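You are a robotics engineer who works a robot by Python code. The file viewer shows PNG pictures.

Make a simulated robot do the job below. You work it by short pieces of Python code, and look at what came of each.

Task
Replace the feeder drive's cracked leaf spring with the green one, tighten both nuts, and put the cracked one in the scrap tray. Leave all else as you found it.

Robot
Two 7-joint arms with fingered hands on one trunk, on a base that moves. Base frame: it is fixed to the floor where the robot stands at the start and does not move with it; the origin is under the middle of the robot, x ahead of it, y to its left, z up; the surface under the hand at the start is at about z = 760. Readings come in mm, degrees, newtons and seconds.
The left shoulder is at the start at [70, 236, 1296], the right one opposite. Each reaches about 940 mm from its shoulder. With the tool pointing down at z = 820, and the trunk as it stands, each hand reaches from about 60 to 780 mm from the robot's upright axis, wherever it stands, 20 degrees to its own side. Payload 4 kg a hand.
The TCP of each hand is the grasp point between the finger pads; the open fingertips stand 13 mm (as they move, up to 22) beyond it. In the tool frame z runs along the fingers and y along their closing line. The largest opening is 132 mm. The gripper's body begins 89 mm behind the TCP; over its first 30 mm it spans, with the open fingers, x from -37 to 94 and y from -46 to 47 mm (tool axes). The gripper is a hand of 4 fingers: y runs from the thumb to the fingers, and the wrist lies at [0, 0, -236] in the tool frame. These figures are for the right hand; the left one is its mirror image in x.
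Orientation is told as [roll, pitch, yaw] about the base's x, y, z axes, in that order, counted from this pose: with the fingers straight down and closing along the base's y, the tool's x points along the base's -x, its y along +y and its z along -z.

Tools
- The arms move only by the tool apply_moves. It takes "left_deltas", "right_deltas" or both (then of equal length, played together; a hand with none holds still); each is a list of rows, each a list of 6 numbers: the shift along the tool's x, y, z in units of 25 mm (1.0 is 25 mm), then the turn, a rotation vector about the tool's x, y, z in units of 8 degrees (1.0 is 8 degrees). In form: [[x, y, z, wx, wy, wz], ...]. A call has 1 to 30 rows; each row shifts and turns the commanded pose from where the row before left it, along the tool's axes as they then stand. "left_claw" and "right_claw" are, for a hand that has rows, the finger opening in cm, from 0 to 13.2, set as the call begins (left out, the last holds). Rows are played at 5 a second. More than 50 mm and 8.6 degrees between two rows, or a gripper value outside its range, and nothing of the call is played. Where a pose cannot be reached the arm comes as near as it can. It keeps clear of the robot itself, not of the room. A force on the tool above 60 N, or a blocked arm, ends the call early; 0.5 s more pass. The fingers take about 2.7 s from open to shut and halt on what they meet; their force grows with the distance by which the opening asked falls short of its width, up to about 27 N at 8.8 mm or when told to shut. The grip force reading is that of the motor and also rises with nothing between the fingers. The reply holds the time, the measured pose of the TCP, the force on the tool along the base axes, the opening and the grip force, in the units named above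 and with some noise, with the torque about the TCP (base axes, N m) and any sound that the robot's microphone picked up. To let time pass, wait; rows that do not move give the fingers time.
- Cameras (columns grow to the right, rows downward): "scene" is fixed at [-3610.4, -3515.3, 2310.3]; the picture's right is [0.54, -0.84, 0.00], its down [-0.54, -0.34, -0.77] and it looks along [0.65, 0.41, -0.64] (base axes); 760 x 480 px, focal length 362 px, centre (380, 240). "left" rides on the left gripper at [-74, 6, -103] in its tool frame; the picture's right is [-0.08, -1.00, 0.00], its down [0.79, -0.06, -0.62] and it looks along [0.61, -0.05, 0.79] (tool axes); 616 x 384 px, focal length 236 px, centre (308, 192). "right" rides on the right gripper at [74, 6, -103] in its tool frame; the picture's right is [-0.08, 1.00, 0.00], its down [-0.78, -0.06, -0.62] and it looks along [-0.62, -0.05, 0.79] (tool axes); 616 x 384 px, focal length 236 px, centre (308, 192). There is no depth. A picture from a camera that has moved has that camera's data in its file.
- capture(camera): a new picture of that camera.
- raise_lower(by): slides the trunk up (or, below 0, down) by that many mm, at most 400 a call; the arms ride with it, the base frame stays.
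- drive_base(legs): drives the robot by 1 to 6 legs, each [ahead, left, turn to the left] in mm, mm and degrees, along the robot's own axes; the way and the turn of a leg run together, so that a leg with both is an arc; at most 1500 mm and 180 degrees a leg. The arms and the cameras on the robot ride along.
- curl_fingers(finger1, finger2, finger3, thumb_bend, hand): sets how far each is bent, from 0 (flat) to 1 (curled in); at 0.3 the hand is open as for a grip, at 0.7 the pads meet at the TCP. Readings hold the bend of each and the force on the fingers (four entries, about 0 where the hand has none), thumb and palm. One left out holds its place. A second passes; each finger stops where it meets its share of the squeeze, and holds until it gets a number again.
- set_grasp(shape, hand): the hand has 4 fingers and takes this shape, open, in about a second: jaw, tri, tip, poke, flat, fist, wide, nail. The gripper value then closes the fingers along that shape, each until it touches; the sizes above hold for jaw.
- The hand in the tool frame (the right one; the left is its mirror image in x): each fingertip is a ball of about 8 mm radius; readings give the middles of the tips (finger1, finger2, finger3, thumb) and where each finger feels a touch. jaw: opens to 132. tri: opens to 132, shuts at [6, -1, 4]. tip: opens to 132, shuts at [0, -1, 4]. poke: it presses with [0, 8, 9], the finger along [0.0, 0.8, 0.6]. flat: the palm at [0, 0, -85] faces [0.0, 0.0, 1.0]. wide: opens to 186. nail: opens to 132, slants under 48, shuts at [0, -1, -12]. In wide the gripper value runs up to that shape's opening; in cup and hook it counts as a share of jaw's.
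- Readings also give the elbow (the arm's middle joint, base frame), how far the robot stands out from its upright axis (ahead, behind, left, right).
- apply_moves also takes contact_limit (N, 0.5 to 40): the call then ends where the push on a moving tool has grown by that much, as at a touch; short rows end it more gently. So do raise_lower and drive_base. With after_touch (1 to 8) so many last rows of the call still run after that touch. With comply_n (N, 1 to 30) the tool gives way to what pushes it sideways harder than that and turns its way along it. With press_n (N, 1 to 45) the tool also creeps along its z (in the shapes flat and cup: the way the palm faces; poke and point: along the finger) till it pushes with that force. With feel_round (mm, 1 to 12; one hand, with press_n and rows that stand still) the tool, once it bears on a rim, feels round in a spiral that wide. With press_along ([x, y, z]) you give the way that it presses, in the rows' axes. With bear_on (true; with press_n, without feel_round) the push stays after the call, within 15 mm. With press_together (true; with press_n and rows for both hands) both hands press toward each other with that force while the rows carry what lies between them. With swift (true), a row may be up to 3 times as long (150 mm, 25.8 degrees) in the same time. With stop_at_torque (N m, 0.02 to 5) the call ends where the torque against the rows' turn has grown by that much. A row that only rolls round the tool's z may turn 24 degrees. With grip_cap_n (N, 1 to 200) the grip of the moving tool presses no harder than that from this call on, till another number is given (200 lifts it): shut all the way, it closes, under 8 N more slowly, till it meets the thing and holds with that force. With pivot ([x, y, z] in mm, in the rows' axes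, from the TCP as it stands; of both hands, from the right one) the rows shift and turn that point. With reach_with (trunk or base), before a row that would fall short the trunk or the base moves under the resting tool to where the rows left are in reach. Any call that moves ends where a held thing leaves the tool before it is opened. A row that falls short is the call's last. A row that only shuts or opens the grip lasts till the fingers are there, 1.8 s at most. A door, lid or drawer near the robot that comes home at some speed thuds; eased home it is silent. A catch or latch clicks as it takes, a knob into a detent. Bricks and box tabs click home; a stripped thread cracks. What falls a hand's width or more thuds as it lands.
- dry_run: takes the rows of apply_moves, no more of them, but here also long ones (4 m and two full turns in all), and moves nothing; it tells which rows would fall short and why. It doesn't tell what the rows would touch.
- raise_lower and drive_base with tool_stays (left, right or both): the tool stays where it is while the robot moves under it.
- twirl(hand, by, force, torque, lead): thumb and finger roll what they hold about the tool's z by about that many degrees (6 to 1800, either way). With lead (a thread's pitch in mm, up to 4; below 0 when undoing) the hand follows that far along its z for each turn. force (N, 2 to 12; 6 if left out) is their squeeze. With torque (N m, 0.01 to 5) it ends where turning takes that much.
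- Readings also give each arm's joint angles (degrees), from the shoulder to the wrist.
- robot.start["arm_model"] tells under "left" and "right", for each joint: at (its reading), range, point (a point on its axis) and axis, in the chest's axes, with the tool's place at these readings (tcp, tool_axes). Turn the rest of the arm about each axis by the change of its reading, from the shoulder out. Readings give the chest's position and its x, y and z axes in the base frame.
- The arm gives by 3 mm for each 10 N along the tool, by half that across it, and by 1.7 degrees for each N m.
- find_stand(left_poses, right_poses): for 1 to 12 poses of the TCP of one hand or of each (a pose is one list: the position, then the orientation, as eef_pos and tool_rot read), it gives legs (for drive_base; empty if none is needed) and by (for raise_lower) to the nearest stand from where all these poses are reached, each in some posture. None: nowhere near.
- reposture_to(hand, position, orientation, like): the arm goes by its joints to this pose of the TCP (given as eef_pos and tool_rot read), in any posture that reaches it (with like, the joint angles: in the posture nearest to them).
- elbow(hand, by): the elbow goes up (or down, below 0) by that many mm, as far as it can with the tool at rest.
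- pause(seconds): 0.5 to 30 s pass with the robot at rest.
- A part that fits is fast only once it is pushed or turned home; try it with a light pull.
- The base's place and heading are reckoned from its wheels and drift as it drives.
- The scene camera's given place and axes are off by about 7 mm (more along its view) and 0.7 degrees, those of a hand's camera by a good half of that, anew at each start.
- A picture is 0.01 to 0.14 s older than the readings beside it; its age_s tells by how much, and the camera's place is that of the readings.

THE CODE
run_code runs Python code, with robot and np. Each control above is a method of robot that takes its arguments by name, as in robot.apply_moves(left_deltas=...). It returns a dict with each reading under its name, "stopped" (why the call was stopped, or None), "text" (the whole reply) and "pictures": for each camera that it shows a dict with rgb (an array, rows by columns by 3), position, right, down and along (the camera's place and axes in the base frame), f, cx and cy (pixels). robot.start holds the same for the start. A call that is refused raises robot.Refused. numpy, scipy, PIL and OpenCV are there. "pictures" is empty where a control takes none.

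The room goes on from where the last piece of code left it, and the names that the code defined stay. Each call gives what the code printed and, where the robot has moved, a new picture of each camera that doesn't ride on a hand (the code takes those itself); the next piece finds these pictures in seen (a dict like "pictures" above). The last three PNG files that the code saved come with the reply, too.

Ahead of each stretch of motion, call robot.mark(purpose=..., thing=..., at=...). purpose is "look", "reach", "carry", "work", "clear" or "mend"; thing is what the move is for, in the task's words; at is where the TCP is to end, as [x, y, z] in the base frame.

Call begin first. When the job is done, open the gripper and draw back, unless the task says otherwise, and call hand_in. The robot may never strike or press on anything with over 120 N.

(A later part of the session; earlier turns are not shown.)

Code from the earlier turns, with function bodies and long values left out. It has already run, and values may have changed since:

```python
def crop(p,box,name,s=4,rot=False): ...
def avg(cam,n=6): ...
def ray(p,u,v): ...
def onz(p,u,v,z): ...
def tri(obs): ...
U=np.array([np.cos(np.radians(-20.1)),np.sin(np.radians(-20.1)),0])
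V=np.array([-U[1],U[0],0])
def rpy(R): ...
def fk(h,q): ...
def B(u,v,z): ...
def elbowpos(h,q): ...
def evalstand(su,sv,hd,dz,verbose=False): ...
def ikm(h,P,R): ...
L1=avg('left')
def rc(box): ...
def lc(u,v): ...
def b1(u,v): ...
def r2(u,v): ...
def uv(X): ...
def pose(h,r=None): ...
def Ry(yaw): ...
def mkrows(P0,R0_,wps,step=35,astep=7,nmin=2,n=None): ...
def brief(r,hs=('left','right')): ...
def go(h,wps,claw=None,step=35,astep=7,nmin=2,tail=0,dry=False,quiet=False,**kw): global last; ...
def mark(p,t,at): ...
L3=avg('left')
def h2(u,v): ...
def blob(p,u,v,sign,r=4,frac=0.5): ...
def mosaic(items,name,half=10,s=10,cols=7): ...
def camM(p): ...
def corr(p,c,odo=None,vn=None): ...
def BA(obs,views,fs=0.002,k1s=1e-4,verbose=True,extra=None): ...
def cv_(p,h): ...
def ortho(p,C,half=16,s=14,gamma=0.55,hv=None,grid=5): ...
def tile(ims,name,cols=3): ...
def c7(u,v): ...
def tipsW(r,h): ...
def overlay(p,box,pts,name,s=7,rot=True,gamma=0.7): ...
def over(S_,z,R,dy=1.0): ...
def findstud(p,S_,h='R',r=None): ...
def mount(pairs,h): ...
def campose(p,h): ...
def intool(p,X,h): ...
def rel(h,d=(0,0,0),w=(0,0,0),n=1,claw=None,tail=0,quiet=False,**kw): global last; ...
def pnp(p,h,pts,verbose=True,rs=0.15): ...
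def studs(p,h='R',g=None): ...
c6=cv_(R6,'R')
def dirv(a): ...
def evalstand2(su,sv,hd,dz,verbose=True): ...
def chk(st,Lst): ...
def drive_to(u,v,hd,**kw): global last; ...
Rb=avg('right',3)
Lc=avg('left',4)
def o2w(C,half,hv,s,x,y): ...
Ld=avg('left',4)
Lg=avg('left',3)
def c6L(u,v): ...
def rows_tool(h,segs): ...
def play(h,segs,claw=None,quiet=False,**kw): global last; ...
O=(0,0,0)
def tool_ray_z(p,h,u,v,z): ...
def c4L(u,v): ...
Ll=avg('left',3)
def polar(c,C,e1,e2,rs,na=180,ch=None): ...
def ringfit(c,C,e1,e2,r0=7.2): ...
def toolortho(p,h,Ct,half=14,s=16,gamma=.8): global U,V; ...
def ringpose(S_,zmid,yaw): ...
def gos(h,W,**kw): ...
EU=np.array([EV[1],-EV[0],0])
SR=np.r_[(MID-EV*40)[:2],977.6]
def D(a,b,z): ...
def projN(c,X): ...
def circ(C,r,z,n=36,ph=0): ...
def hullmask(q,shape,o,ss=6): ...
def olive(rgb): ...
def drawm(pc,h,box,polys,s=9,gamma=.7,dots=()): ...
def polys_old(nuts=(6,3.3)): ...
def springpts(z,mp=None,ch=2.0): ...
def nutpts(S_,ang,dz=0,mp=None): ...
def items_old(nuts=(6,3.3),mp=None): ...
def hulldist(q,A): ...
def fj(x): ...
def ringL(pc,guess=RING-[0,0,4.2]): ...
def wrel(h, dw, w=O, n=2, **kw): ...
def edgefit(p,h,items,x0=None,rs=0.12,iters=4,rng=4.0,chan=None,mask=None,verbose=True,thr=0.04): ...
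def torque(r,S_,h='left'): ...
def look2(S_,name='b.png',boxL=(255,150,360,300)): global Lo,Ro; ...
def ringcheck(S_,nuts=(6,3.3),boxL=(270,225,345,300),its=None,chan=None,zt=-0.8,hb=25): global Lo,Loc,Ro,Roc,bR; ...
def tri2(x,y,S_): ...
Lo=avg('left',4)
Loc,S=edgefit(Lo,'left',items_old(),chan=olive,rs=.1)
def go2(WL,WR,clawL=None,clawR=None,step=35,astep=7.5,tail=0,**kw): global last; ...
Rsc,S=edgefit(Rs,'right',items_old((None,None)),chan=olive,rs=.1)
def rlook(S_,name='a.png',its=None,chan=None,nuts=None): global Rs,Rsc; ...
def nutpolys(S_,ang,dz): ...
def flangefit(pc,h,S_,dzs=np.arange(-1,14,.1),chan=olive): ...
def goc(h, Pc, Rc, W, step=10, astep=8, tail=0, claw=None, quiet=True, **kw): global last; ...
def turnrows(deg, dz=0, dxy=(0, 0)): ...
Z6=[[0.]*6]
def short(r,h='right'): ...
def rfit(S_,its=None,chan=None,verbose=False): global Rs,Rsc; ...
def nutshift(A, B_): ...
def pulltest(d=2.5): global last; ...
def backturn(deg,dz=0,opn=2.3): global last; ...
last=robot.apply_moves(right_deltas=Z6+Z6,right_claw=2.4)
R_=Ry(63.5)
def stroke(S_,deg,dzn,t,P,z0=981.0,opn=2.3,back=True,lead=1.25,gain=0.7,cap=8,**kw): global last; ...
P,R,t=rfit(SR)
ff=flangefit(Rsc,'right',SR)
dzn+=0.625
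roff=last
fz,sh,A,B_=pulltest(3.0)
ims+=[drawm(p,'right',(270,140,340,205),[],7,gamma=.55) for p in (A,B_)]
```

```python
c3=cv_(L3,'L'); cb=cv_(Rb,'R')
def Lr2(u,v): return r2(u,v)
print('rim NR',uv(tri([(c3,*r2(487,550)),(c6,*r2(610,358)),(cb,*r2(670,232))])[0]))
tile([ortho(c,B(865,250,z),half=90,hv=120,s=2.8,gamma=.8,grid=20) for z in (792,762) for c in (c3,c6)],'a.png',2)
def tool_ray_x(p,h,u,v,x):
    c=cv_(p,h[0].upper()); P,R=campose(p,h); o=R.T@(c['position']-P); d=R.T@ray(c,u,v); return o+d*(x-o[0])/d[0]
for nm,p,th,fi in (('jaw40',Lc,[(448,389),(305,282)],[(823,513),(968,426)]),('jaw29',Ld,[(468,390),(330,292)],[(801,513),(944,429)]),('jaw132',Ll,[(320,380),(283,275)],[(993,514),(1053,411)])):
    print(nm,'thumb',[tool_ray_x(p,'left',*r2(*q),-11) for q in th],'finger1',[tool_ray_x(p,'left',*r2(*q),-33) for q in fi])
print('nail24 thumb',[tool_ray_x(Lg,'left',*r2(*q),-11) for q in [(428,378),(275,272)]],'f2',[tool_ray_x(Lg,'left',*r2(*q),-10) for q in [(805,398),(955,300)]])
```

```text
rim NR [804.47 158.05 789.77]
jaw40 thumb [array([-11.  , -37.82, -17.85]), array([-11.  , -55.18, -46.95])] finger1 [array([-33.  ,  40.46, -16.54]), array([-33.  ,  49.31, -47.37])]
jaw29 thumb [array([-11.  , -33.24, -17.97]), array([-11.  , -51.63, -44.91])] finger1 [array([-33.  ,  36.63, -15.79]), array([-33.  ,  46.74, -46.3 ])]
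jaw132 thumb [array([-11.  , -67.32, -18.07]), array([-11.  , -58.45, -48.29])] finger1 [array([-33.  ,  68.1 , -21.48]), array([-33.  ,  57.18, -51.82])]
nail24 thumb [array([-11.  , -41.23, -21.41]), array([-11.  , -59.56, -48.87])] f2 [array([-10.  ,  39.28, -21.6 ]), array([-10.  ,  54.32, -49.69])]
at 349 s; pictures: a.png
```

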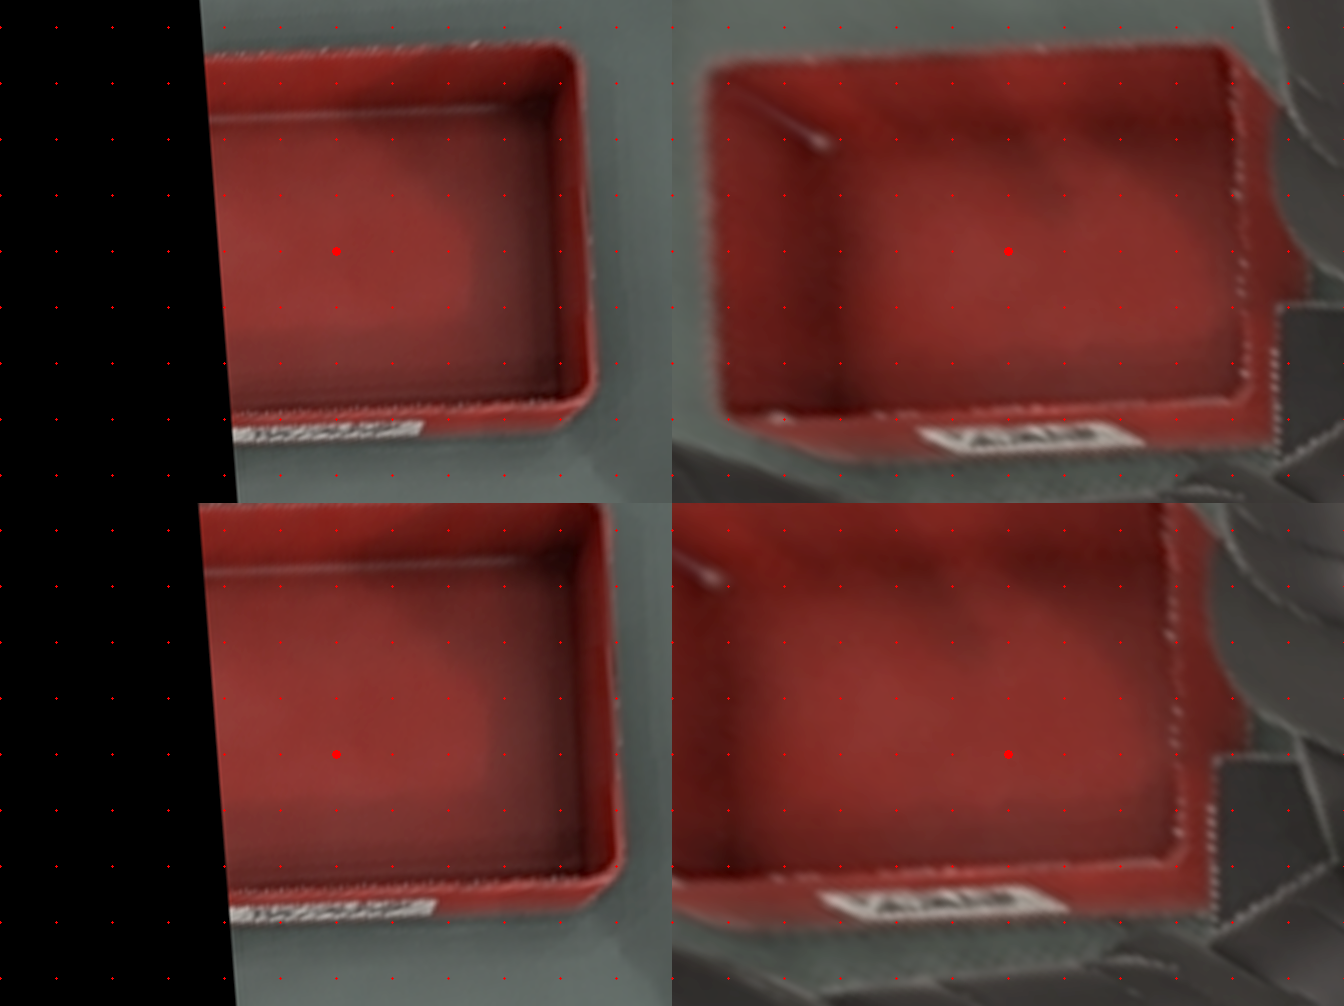

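```python
POFF=np.array(roff['right_eef_pos']); ROFF=pose('right',roff)[1]
mark('carry','right nut',B(700,-262,1030))
play('right',[((0,0,-14),O,3)],quiet=True,contact_limit=4); short(last)
Rup=avg('right',3); rup=last
YS=90+np.degrees(np.arctan2(EU@V,EU@U)); Rsp_=Ry(YS); print(YS)
GS=D(-0.35,-9,0); 
mark('reach','cracked leaf spring',over(GS,970.5,Rsp_))
go2([(B(720,110,1025),Rsp_),(over(GS,1015,Rsp_),Rsp_),(over(GS,998,Rsp_),Rsp_)],[(B(712,-150,1025),Ry(215)),(B(705,-235,1030),Ry(150)),(B(700,-262,1030),Ry(92))],clawL=6.6,tail=2)
def lfit(its=None,chan=None,verbose=True,**kw):
    global Lo,Loc
    Lo=avg('left',3); Loc,S=edgefit(Lo,'left',its or items_old((None,None)),chan=chan or olive,rs=.1,verbose=verbose,**kw)
    return campose(Loc,'left')
P,R=lfit(); print(uv(P),rpy(R),R.T@(np.r_[GS[:2],965]-P))
drawm(Loc,'left',(170,40,450,330),polys_old((None,None)),4).save('l.png')
Ro=avg('right',3); crop(Ro,(180,140,440,370),'r.png',4,True)
```

```text
t 349.5 None uv [ 713.3  -90.1 1004. ] yaw 243.1 F [-0.5, -1.3, -1.0] Mz 0.01 gap 10.3 ff 6.6 6.7 j7 -143.1 [None, [1.1, 7.2, 5.0], None, [-0.7, -6.7, 3.4]]
89.3503590086143
t 356.3 stopped: None
left [647.9, -302.2, 996.4] uv [712.3 -61.1 996.4] [-0.1, -0.3, 69.4] F [-0.1, -0.7, 0.1] M [-0.01, -0.02, 0.0] gap 65.3 grip 0.0
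   q [110.7, 4.5, -108.5, 113.2, -66.9, 12.3, 22.4] elbow [ 742.  204. 1415.] ff [0.0, 0.0, 0.1, 0.0, 0.0, 0.0] tips [[-23.6, 40.1, 6.6], [-0.3, 40.4, 4.2], [23.2, 41.1, 5.1], [0.7, -42.9, 4.1]]
right [568.0, -488.4, 1030.3] uv [ 701.2 -263.5 1030.3] [-0.1, -0.3, 72.1] F [0.8, 0.1, 0.0] M [-0.05, -0.04, 0.0] gap 10.3 grip 8.4
   q [127.5, 48.9, -126.3, 133.6, -68.8, 12.6, -17.8] elbow [ 557. -496. 1434.] ff [0.0, 6.5, 0.1, 0.0, 6.5, 0.0] tips [[22.9, 78.1, 3.6], [-0.5, 12.5, 4.7], [-22.6, 76.9, 4.6], [-0.4, -13.9, 3.2]]
  > left_mean force: [0.03, 0.13, -0.03]
  > right_mean force: [-0.15, 0.09, -0.06]
  > right_touch: [-, [1.2, 7.0, 4.4], -, [-1.1, -7.5, 2.9]]
  > left joints allow a turn about the tool's z of: [210.0, -150.0]
  > right joints allow a turn about the tool's z of: [190.0, -150.0]
shift [-1.9  -2.03 -0.42 -0.05  0.03 -0.  ] n 333 medres 0.21
[711.85 -62.28 997.74] [-0.03 -0.19 69.43] [-0.22 -0.76 32.74]
at 356 s; pictures: scene, l.png, r.png
```

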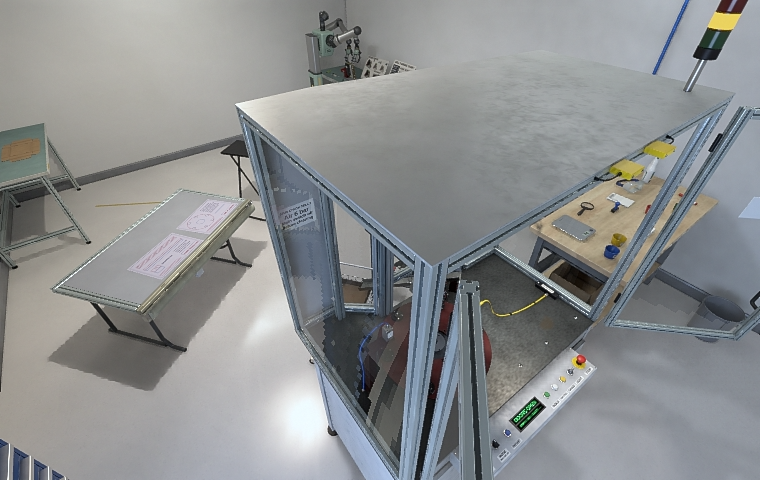

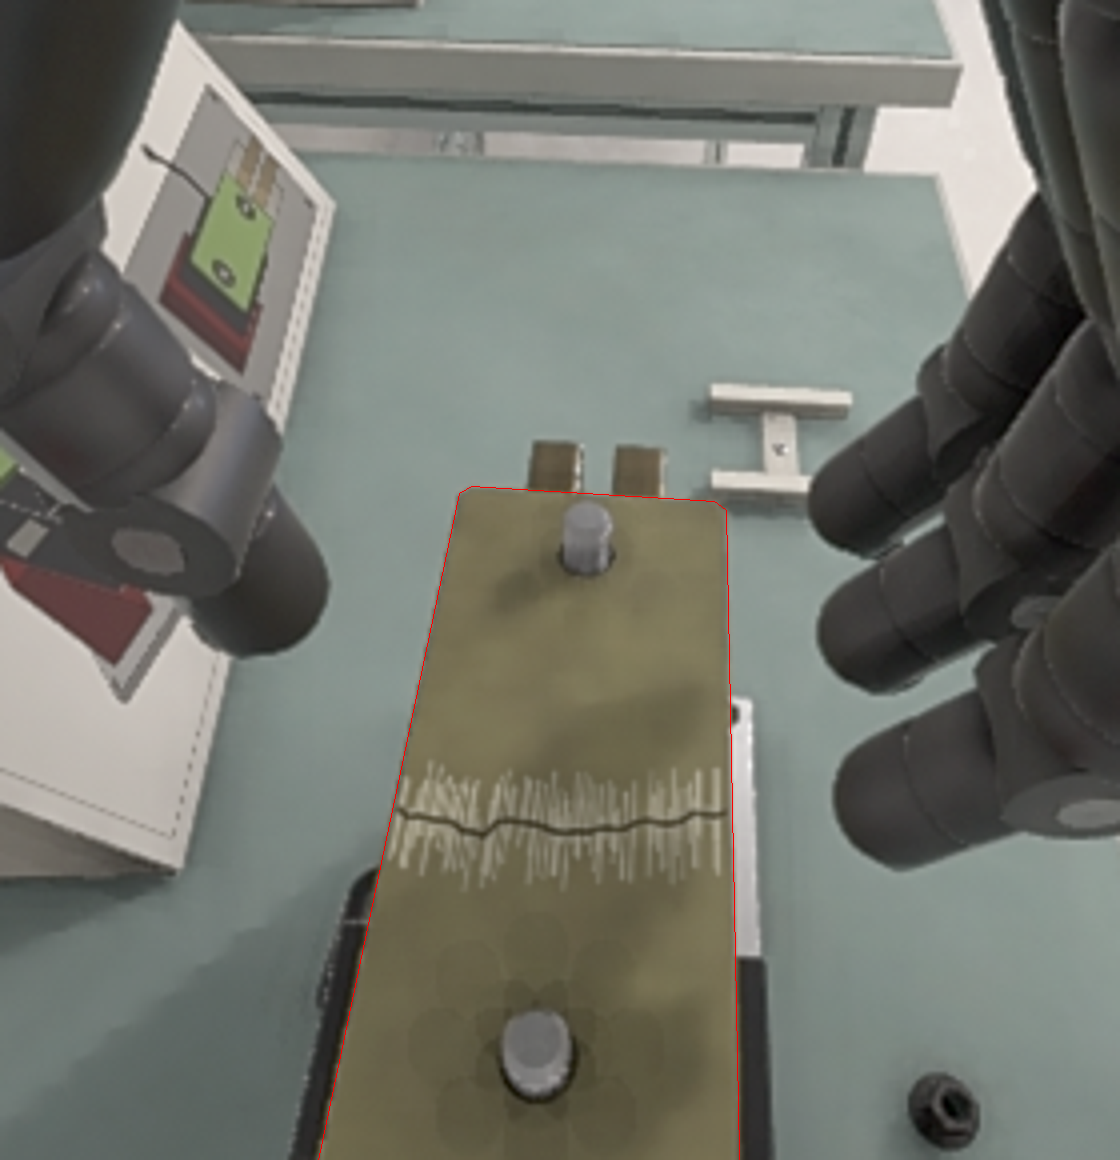

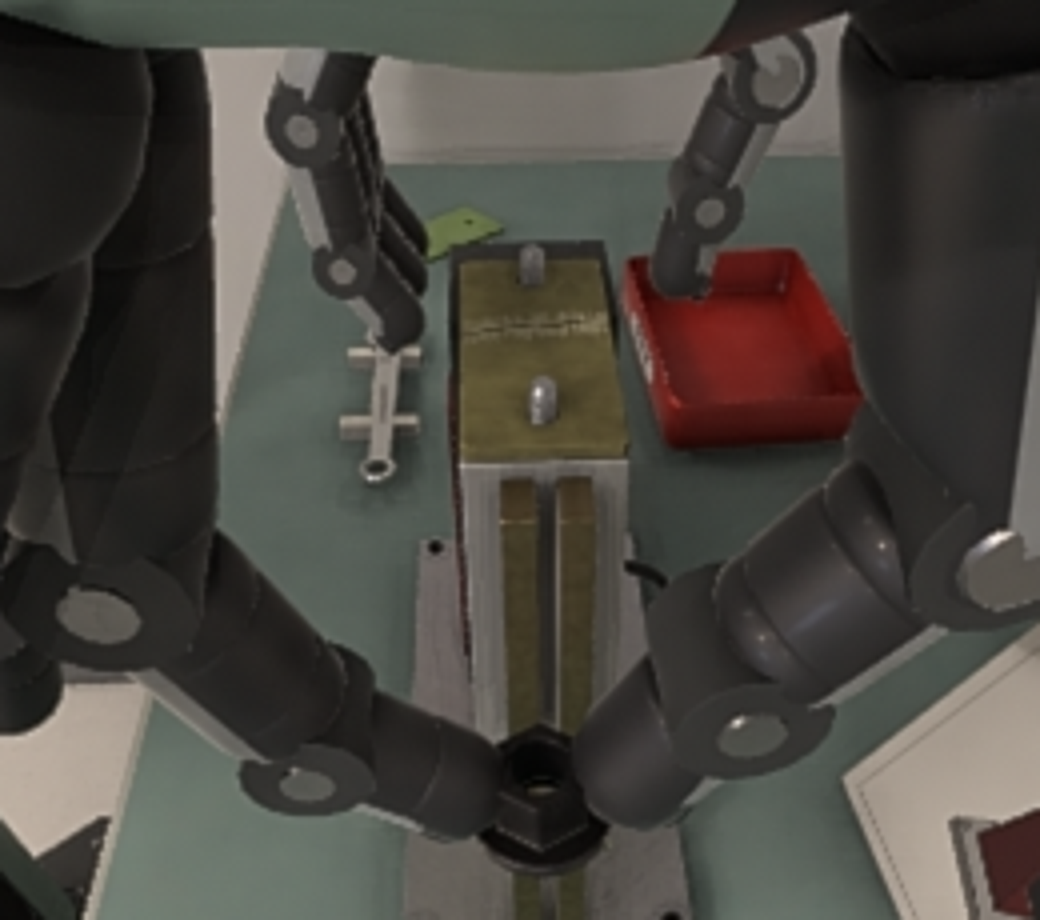

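```python
cc=cv_(Loc,'L'); print('block corner',uv(onz(cc,450-765/4,330-960/4,963)))
Lstud=Loc
dz=(P[2]+pose('left')[0][2])/2-970.3
play('left',[((-4,0,8),O,2),((0,0,dz-8),O,4),(O,O,1)],claw=6.0,contact_limit=4,quiet=True); short(last,'left')
play('left',[(O,O,2)],claw=3.5,grip_cap_n=16)
Lo=avg('left',3); crop(Lo,(170,10,450,300),'l.png',4,True)
```

```text
block corner [683.69 -28.18 963.  ]
t 358.0 None uv [713.1 -57.6 970.4] yaw 89.5 F [-0.8, 0.2, 0.4] Mz 0.02 gap 59.6 ff 0.0 0.0 j7 21.7 None
t 359.5 stopped: None
left [647.2, -298.9, 974.0] uv [710.5 -58.3 974. ] [-0.3, 0.3, 69.3] F [-2.8, 1.5, 9.5] M [-0.09, -0.29, -0.05] gap 40.9 grip 16.4
   q [108.1, 4.6, -110.4, 113.2, -65.7, 8.9, 21.8] elbow [ 748.  207. 1396.] ff [3.3, 3.7, 3.7, 0.0, 16.6, 0.1] tips [[-23.1, 28.8, 5.1], [0.0, 29.7, 5.2], [22.4, 28.8, 5.2], [-0.1, -25.4, 0.6]]
  > left_mean force: [-0.5, 0.32, 2.26]
  > left_touch: [[-22.0, 22.9, 6.4], [0.7, 23.5, 5.7], [22.5, 22.6, 5.6], [-0.4, -24.5, 11.2]]
  > right_mean force: [0.21, 0.09, -0.01]
  > right_touch: [-, [0.6, 7.2, 4.8], -, [-0.9, -6.0, 3.3]]
  > left joints allow a turn about the tool's z of: [200.0, -150.0]
at 360 s; pictures: scene, l.png
```

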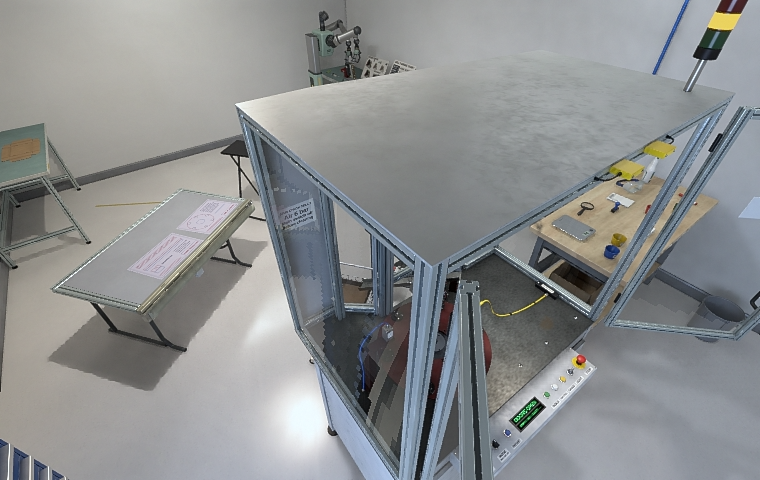

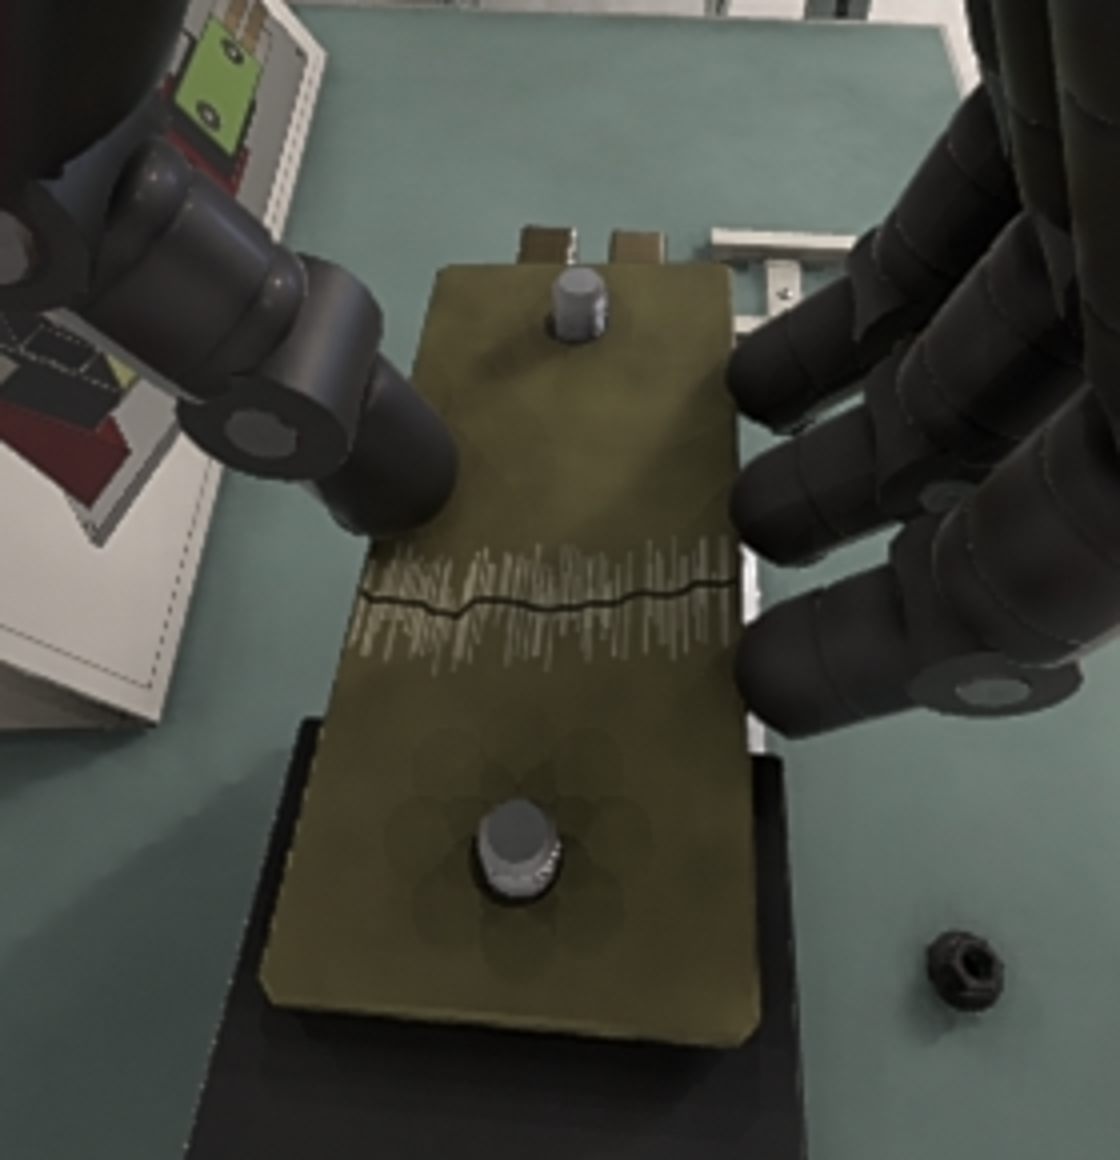

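```python
mark('mend','cracked leaf spring',over(GS,966.3,Rsp_))
play('left',[(O,O,1),((2.0,0,4.0),O,2),(O,O,1)],claw=5.9,quiet=True); short(last,'left'); print(last['left_fingertips'])
Lo=avg('left',3); im1=drawm(Lo,'left',(190,40,430,290),[],3)
play('left',[(O,O,2)],claw=3.5,grip_cap_n=12)
Lo=avg('left',3); tile([im1,drawm(Lo,'left',(190,40,430,290),[],3)],'l.png')
```

```text
t 362.7 None uv [711.8 -58.6 966.8] yaw 89.4 F [0.5, 0.0, -1.0] Mz 0.03 gap 58.6 ff 0.0 0.0 j7 21.2 None
[[-23.1, 36.3, 5.5], [0.3, 37.3, 4.8], [22.8, 36.8, 5.5], [0.6, -40.1, 3.7]]
t 363.9 stopped: None
left [647.9, -299.5, 967.0] uv [711.4 -58.6 967. ] [0.3, 0.1, 69.3] F [-0.2, -0.2, -0.7] M [0.01, -0.03, -0.02] gap 45.2 grip 12.0
   q [107.2, 4.3, -110.9, 112.4, -65.4, 8.7, 21.2] elbow [ 749.  204. 1394.] ff [3.7, 3.7, 3.6, 0.0, 11.0, 0.0] tips [[-23.1, 29.8, 5.9], [0.0, 29.6, 5.2], [23.0, 29.5, 4.6], [-0.2, -32.5, 2.9]]
  > left_mean force: [-0.1, -0.05, -0.01]
  > left_touch: [[-22.5, 23.9, 5.8], [0.5, 23.7, 4.1], [23.2, 24.2, 5.0], [0.2, -26.0, 3.7]]
  > right_mean force: [-0.12, 0.25, -0.17]
  > right_touch: [-, [-0.5, 5.6, 5.1], -, [-1.0, -7.2, 3.3]]
  > left joints allow a turn about the tool's z of: [200.0, -150.0]
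at 364 s; pictures: scene, l.png
```

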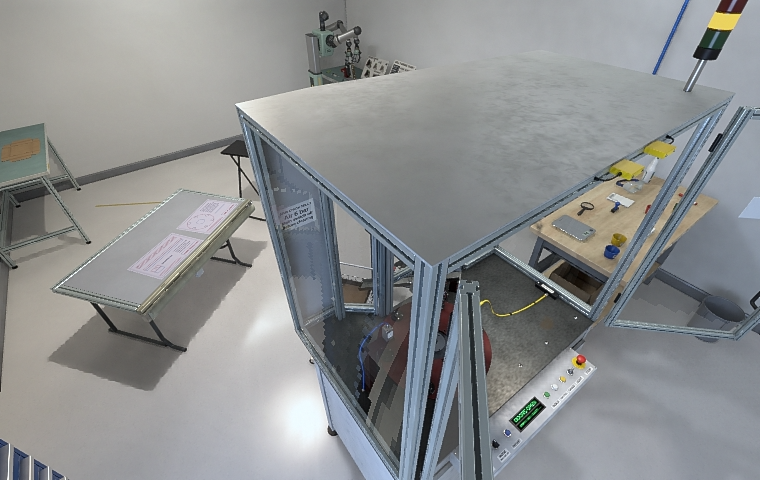

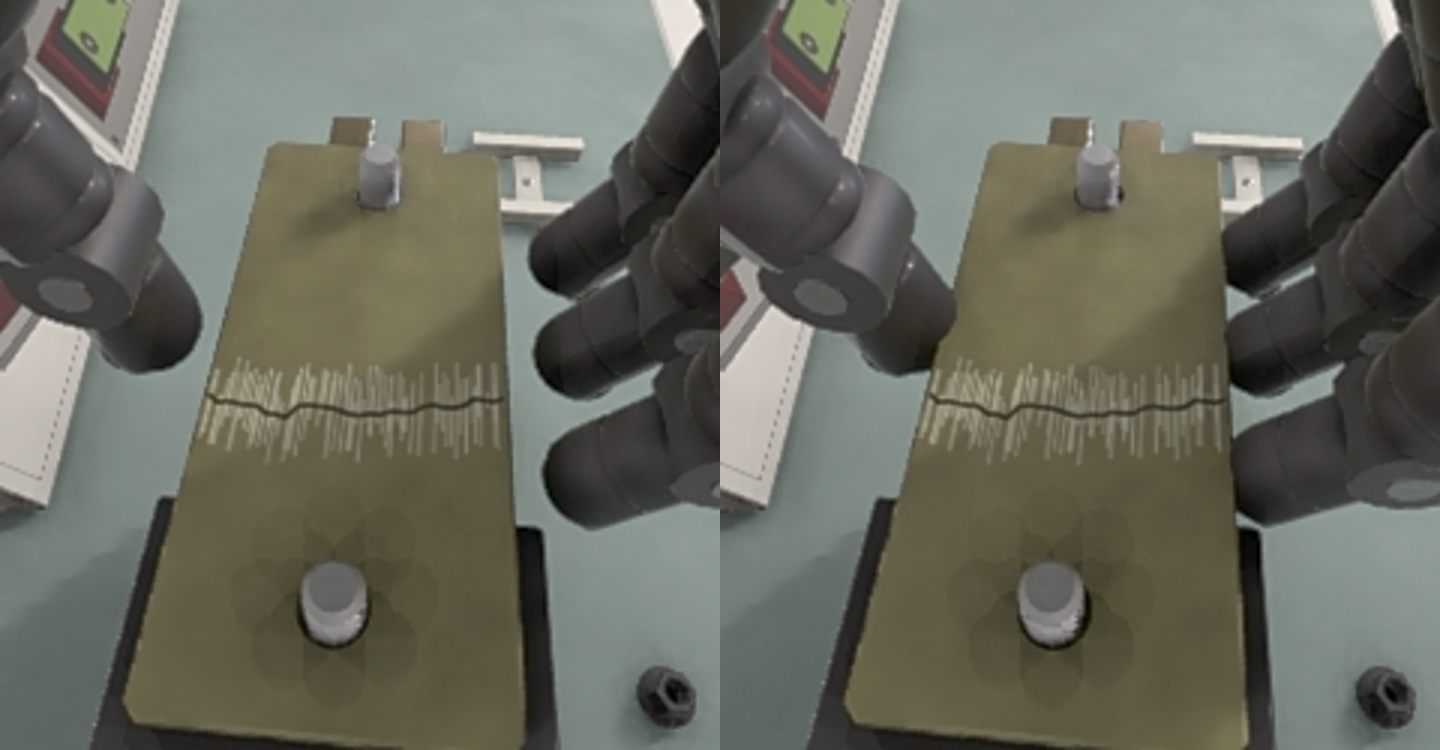

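```python
Lseat=Lo; rseat=last
mark('carry','cracked leaf spring',B(872,250,770))
play('left',[((0,0,-14),O,5),((0,0,-14),O,3),(O,O,1)],contact_limit=6)
Lo=avg('left',3); Ro=avg('right',3); tile([drawm(Lo,'left',(190,40,430,290),[],3),drawm(Ro,'right',(250,235,370,345),[],6)],'l.png')
```

```text
t 365.9 stopped: None
left [648.4, -302.0, 995.5] uv [712.7 -60.8 995.5] [0.3, 0.1, 69.3] F [-0.7, -0.7, -0.5] M [0.01, 0.02, 0.0] gap 44.7 grip 12.0
   q [109.9, 5.2, -108.1, 113.3, -67.2, 12.0, 21.7] elbow [ 747.  210. 1411.] ff [3.6, 3.7, 3.8, 0.0, 11.3, 0.0] tips [[-23.1, 29.8, 5.9], [0.0, 29.6, 5.2], [23.2, 30.9, 5.8], [-0.2, -32.5, 2.9]]
  > left_touch: [[-23.2, 23.9, 4.9], [0.0, 24.1, 4.7], [23.4, 24.1, 4.6], [0.2, -26.1, 3.9]]
  > right_touch: [-, [-0.4, 6.5, 5.8], -, [-1.6, -7.2, 2.9]]
  > left joints allow a turn about the tool's z of: [210.0, -150.0]
at 366 s; pictures: scene, l.png
```

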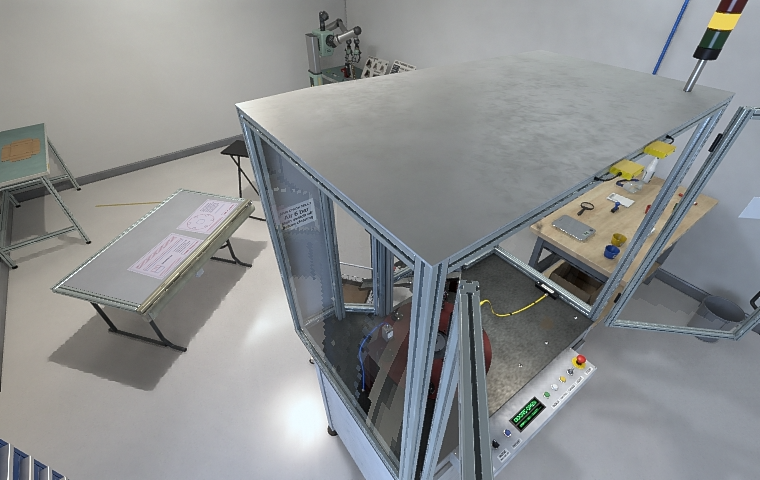

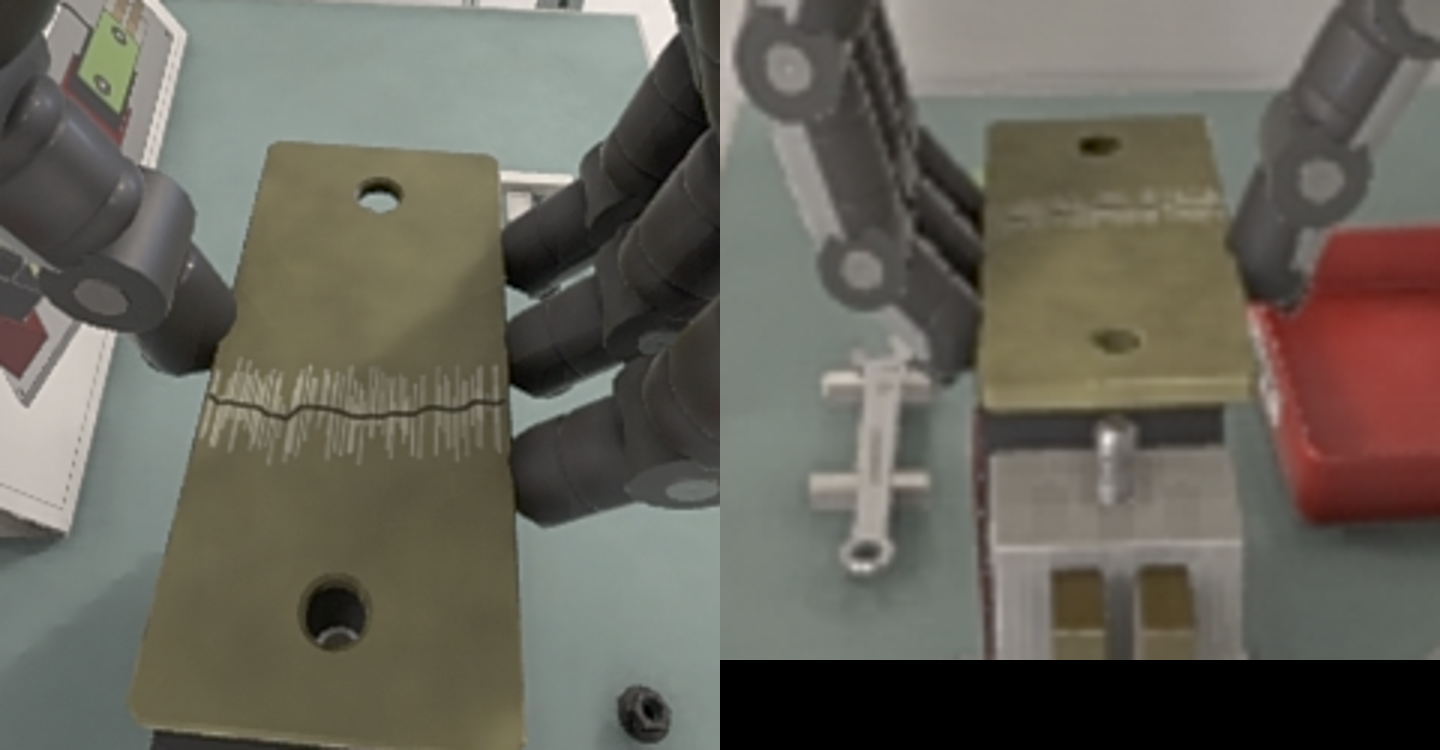

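```python
Rt_=Ry(91.5); TT=B(871,248,820)
gos('left',[(B(735,30,1010),Rt_),(B(830,190,950),Rt_),(TT+[0,0,30],Rt_),(TT,Rt_)],step=32,tail=1)
Lo=avg('left',3); crop(Lo,(0,0,616,384),'l.png',2,True)
P,R=campose(Lo,'left')
ortho(cv_(Lo,'L'),B(871,248,790),half=90,hv=120,s=4,gamma=.8,grid=10).save('a.png'); print(uv(P))
```

```text
t 370.5 stopped: None
left [903.9, -66.9, 820.9] uv [871.8 247.8 820.9] [-0.3, -0.1, 71.2] F [-0.2, 0.2, 0.4] M [0.01, -0.01, 0.01] gap 44.6 grip 12.3
   q [91.7, 41.8, -124.3, 92.4, -56.5, -0.5, -33.4] elbow [ 709.  422. 1290.] ff [3.6, 3.8, 3.7, 0.1, 10.8, 0.1] tips [[-23.1, 29.8, 5.9], [0.0, 29.6, 5.2], [23.2, 30.9, 5.8], [-0.2, -32.5, 2.9]]
  > left_touch: [[-23.0, 23.9, 4.4], [0.7, 24.5, 4.9], [23.1, 24.0, 5.0], [0.0, -25.9, 4.5]]
  > right_touch: [-, [0.6, 6.5, 5.4], -, [-1.5, -6.5, 3.3]]
  > left joints allow a turn about the tool's z of: [140.0, -220.0]
[872.98 246.88 820.07]
at 371 s; pictures: scene, l.png, a.png
```

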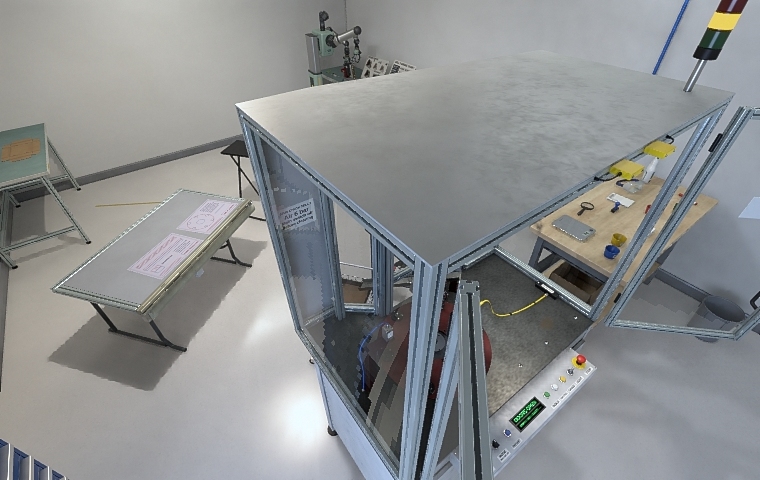

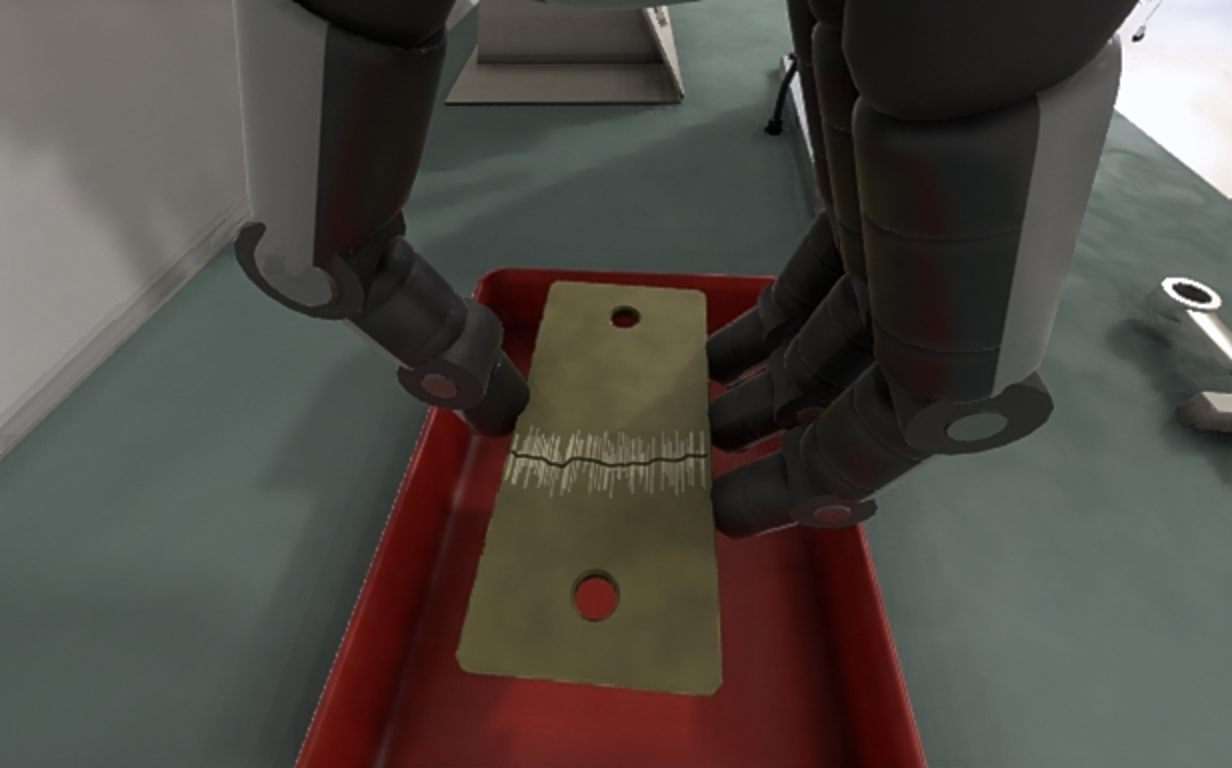

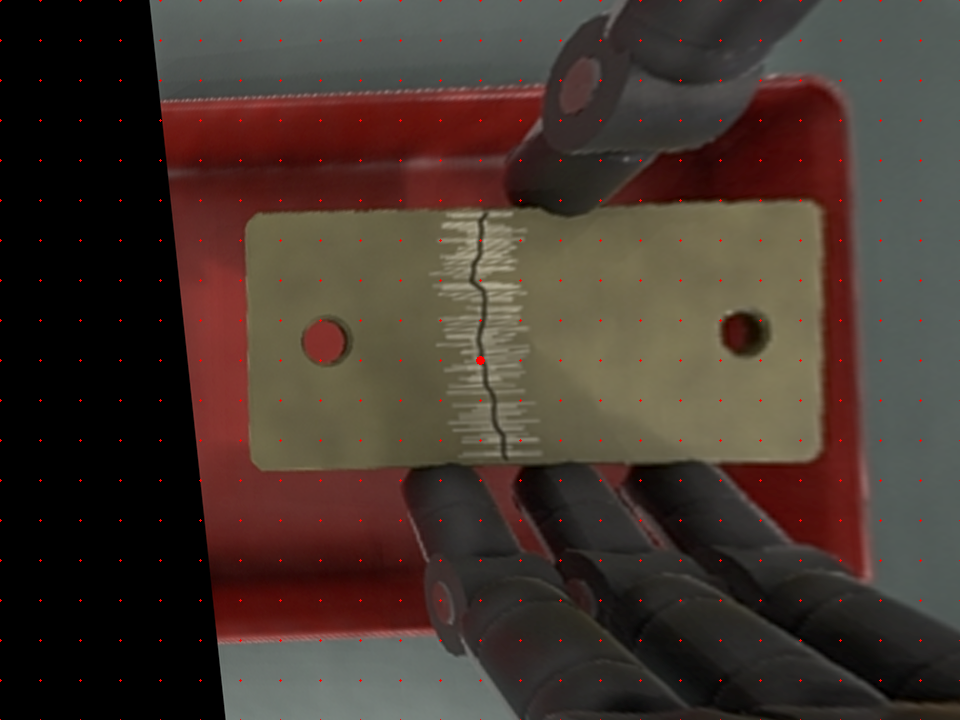

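```python
play('left',[((0,2.3,20),O,2),((0,0,16),O,3),((0,0,10),O,5)],contact_limit=2.5)
mark('clear','cracked leaf spring',TT+[0,0,30])
play('left',[(O,O,2)],claw=5.6,grip_cap_n=200)
Lo=avg('left',3); crop(Lo,(0,0,616,384),'l.png',2,True)
```

```text
t 373.4 stopped: stopped in row 10 (left hand): the force on the tool changed by as much as was asked; the commanded pose now lies on the row's line, as far along as the tool got
left [901.5, -65.6, 778.6] uv [869.1 248.2 778.6] [-0.2, -0.1, 71.2] F [0.3, 0.3, 0.1] M [-0.02, 0.01, 0.0] gap 44.6 grip 11.5
   q [84.9, 41.0, -121.6, 87.9, -54.7, -2.9, -36.6] elbow [ 709.  417. 1254.] ff [3.7, 3.7, 4.0, 0.1, 10.9, 0.0] tips [[-23.1, 29.8, 5.9], [0.0, 29.6, 5.2], [23.2, 30.9, 5.8], [-0.2, -32.5, 2.9]]
  > left_touch: [[-22.8, 24.4, 5.2], [0.6, 23.6, 5.5], [23.3, 26.0, 5.7], [0.3, -26.3, 4.1]]
  > right_touch: [-, [-0.3, 5.5, 5.1], -, [-0.4, -6.4, 3.2]]
  > left joints allow a turn about the tool's z of: [140.0, -220.0]
  > stopped in row 10 (left hand): the force on the tool changed by as much as was asked; the commanded pose now lies on the row's line, as far along as the tool got
t 374.9 stopped: None
left [901.5, -65.5, 778.8] uv [869.1 248.3 778.8] [-0.3, -0.1, 71.2] F [0.0, -0.5, -0.6] M [-0.01, 0.02, 0.0] gap 55.4 grip 0.1
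   q [85.0, 41.0, -121.6, 88.0, -54.7, -3.0, -36.5] elbow [ 709.  417. 1254.] ff [0.1, 0.0, 0.0, 0.0, 0.1, 0.0] tips [[-23.5, 36.1, 6.2], [0.6, 36.8, 5.3], [22.6, 35.7, 6.4], [0.6, -38.7, 4.0]]
  > left_mean force: [0.04, 0.07, -0.23]
  > right_mean force: [-0.17, -0.1, -0.19]
  > right_touch: [-, [-0.2, 5.6, 5.1], -, [-1.0, -6.8, 3.2]]
  > left joints allow a turn about the tool's z of: [140.0, -220.0]
at 375 s; pictures: scene, l.png
```

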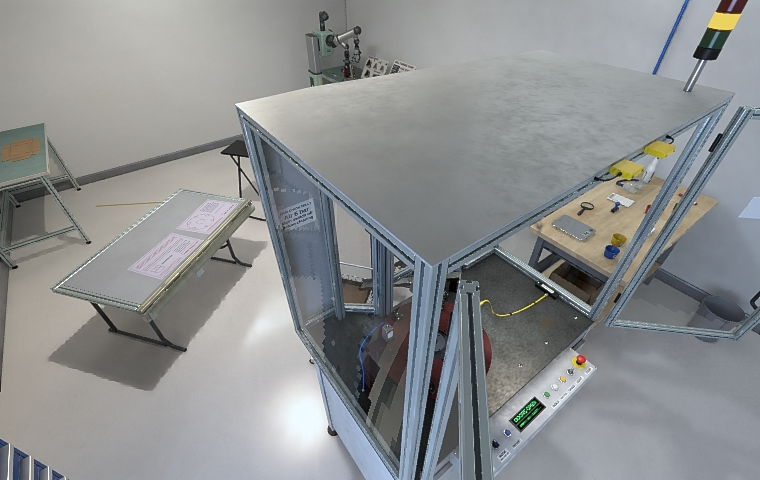

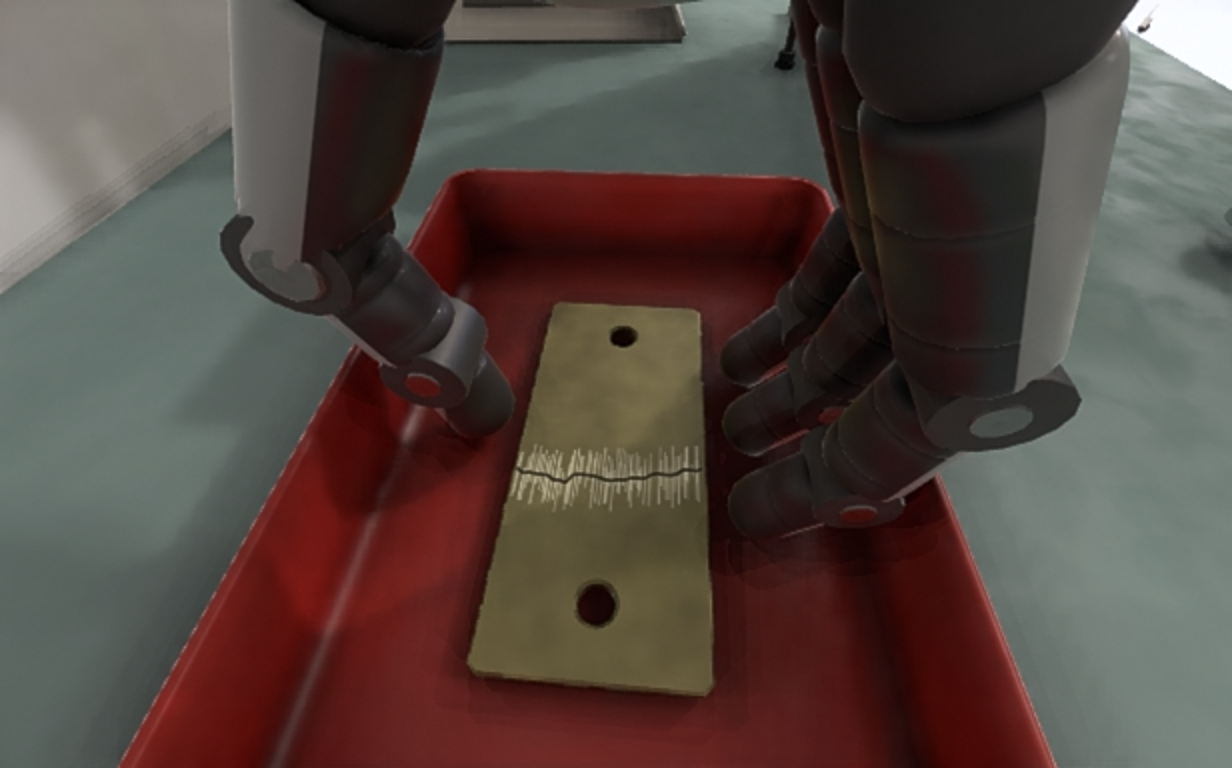

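```python
c1=cv_(L1,'L'); hA=onz(c1,133/2,102/2,764); hB=onz(c1,17/2,1,764); print(uv(hA),uv(hB))
dg=(hB-hA)/np.linalg.norm(hB-hA); GC=hA+dg*40; yg=np.degrees(np.arctan2(dg@V,dg@U)); print(uv(GC),yg)
Rgr=Ry(yg); P,R=pose('left')
mark('reach','green leaf spring',over(GC,765,Rgr))
gos('left',[(P+[0,0,55],R),(B(790,360,865),Ry(65)),(over(GC,825,Rgr),Rgr)],step=32,tail=1)
last=robot.set_grasp(shape='nail',hand='left'); brief(last,('left',))
Lg1=avg('left',3); crop(Lg1,(0,0,616,384),'l.png',2,True)
Ro=avg('right',3); crop(Ro,(250,235,370,345),'r.png',7,True); Rbare=Ro
```

```text
[626.74 425.85 764.  ] [685.82 476.55 764.  ]
[657.09 451.9  764.  ] 40.63951230965349
t 378.2 stopped: None
left [773.9, 200.8, 825.8] uv [657.8 454.5 825.8] [-0.2, 0.2, 20.6] F [-0.1, -0.1, 0.1] M [0.01, -0.03, -0.01] gap 55.4 grip 0.1
   q [92.7, 94.1, -126.1, 118.2, -59.7, -15.1, -114.2] elbow [ 446.  583. 1283.] ff [0.1, 0.0, 0.1, 0.0, 0.0, 0.1] tips [[-23.5, 36.1, 6.2], [0.6, 36.8, 5.3], [22.6, 35.7, 6.4], [0.6, -38.7, 4.0]]
  > right_touch: [-, [0.0, 5.7, 4.6], -, [-0.8, -7.4, 2.7]]
  > left joints allow a turn about the tool's z of: [50.0, -280.0]
t 379.1 stopped: None
left [774.0, 200.6, 826.2] uv [657.9 454.4 826.2] [-0.2, 0.1, 20.7] F [0.5, 0.4, 0.1] M [-0.01, -0.02, -0.01] gap 131.9 grip 0.1
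   q [92.8, 94.1, -126.1, 118.2, -59.8, -15.1, -114.1] elbow [ 446.  583. 1283.] ff [0.0, 0.1, 0.0, 0.0, 0.1, 0.1] tips [[-23.1, 96.4, -5.9], [0.4, 73.5, 6.0], [22.5, 95.7, -7.6], [0.0, -73.0, 5.0]]
  > right_touch: [-, [-0.1, 6.0, 4.9], -, [-1.6, -6.9, 3.6]]
at 379 s; pictures: scene, l.png, r.png
```

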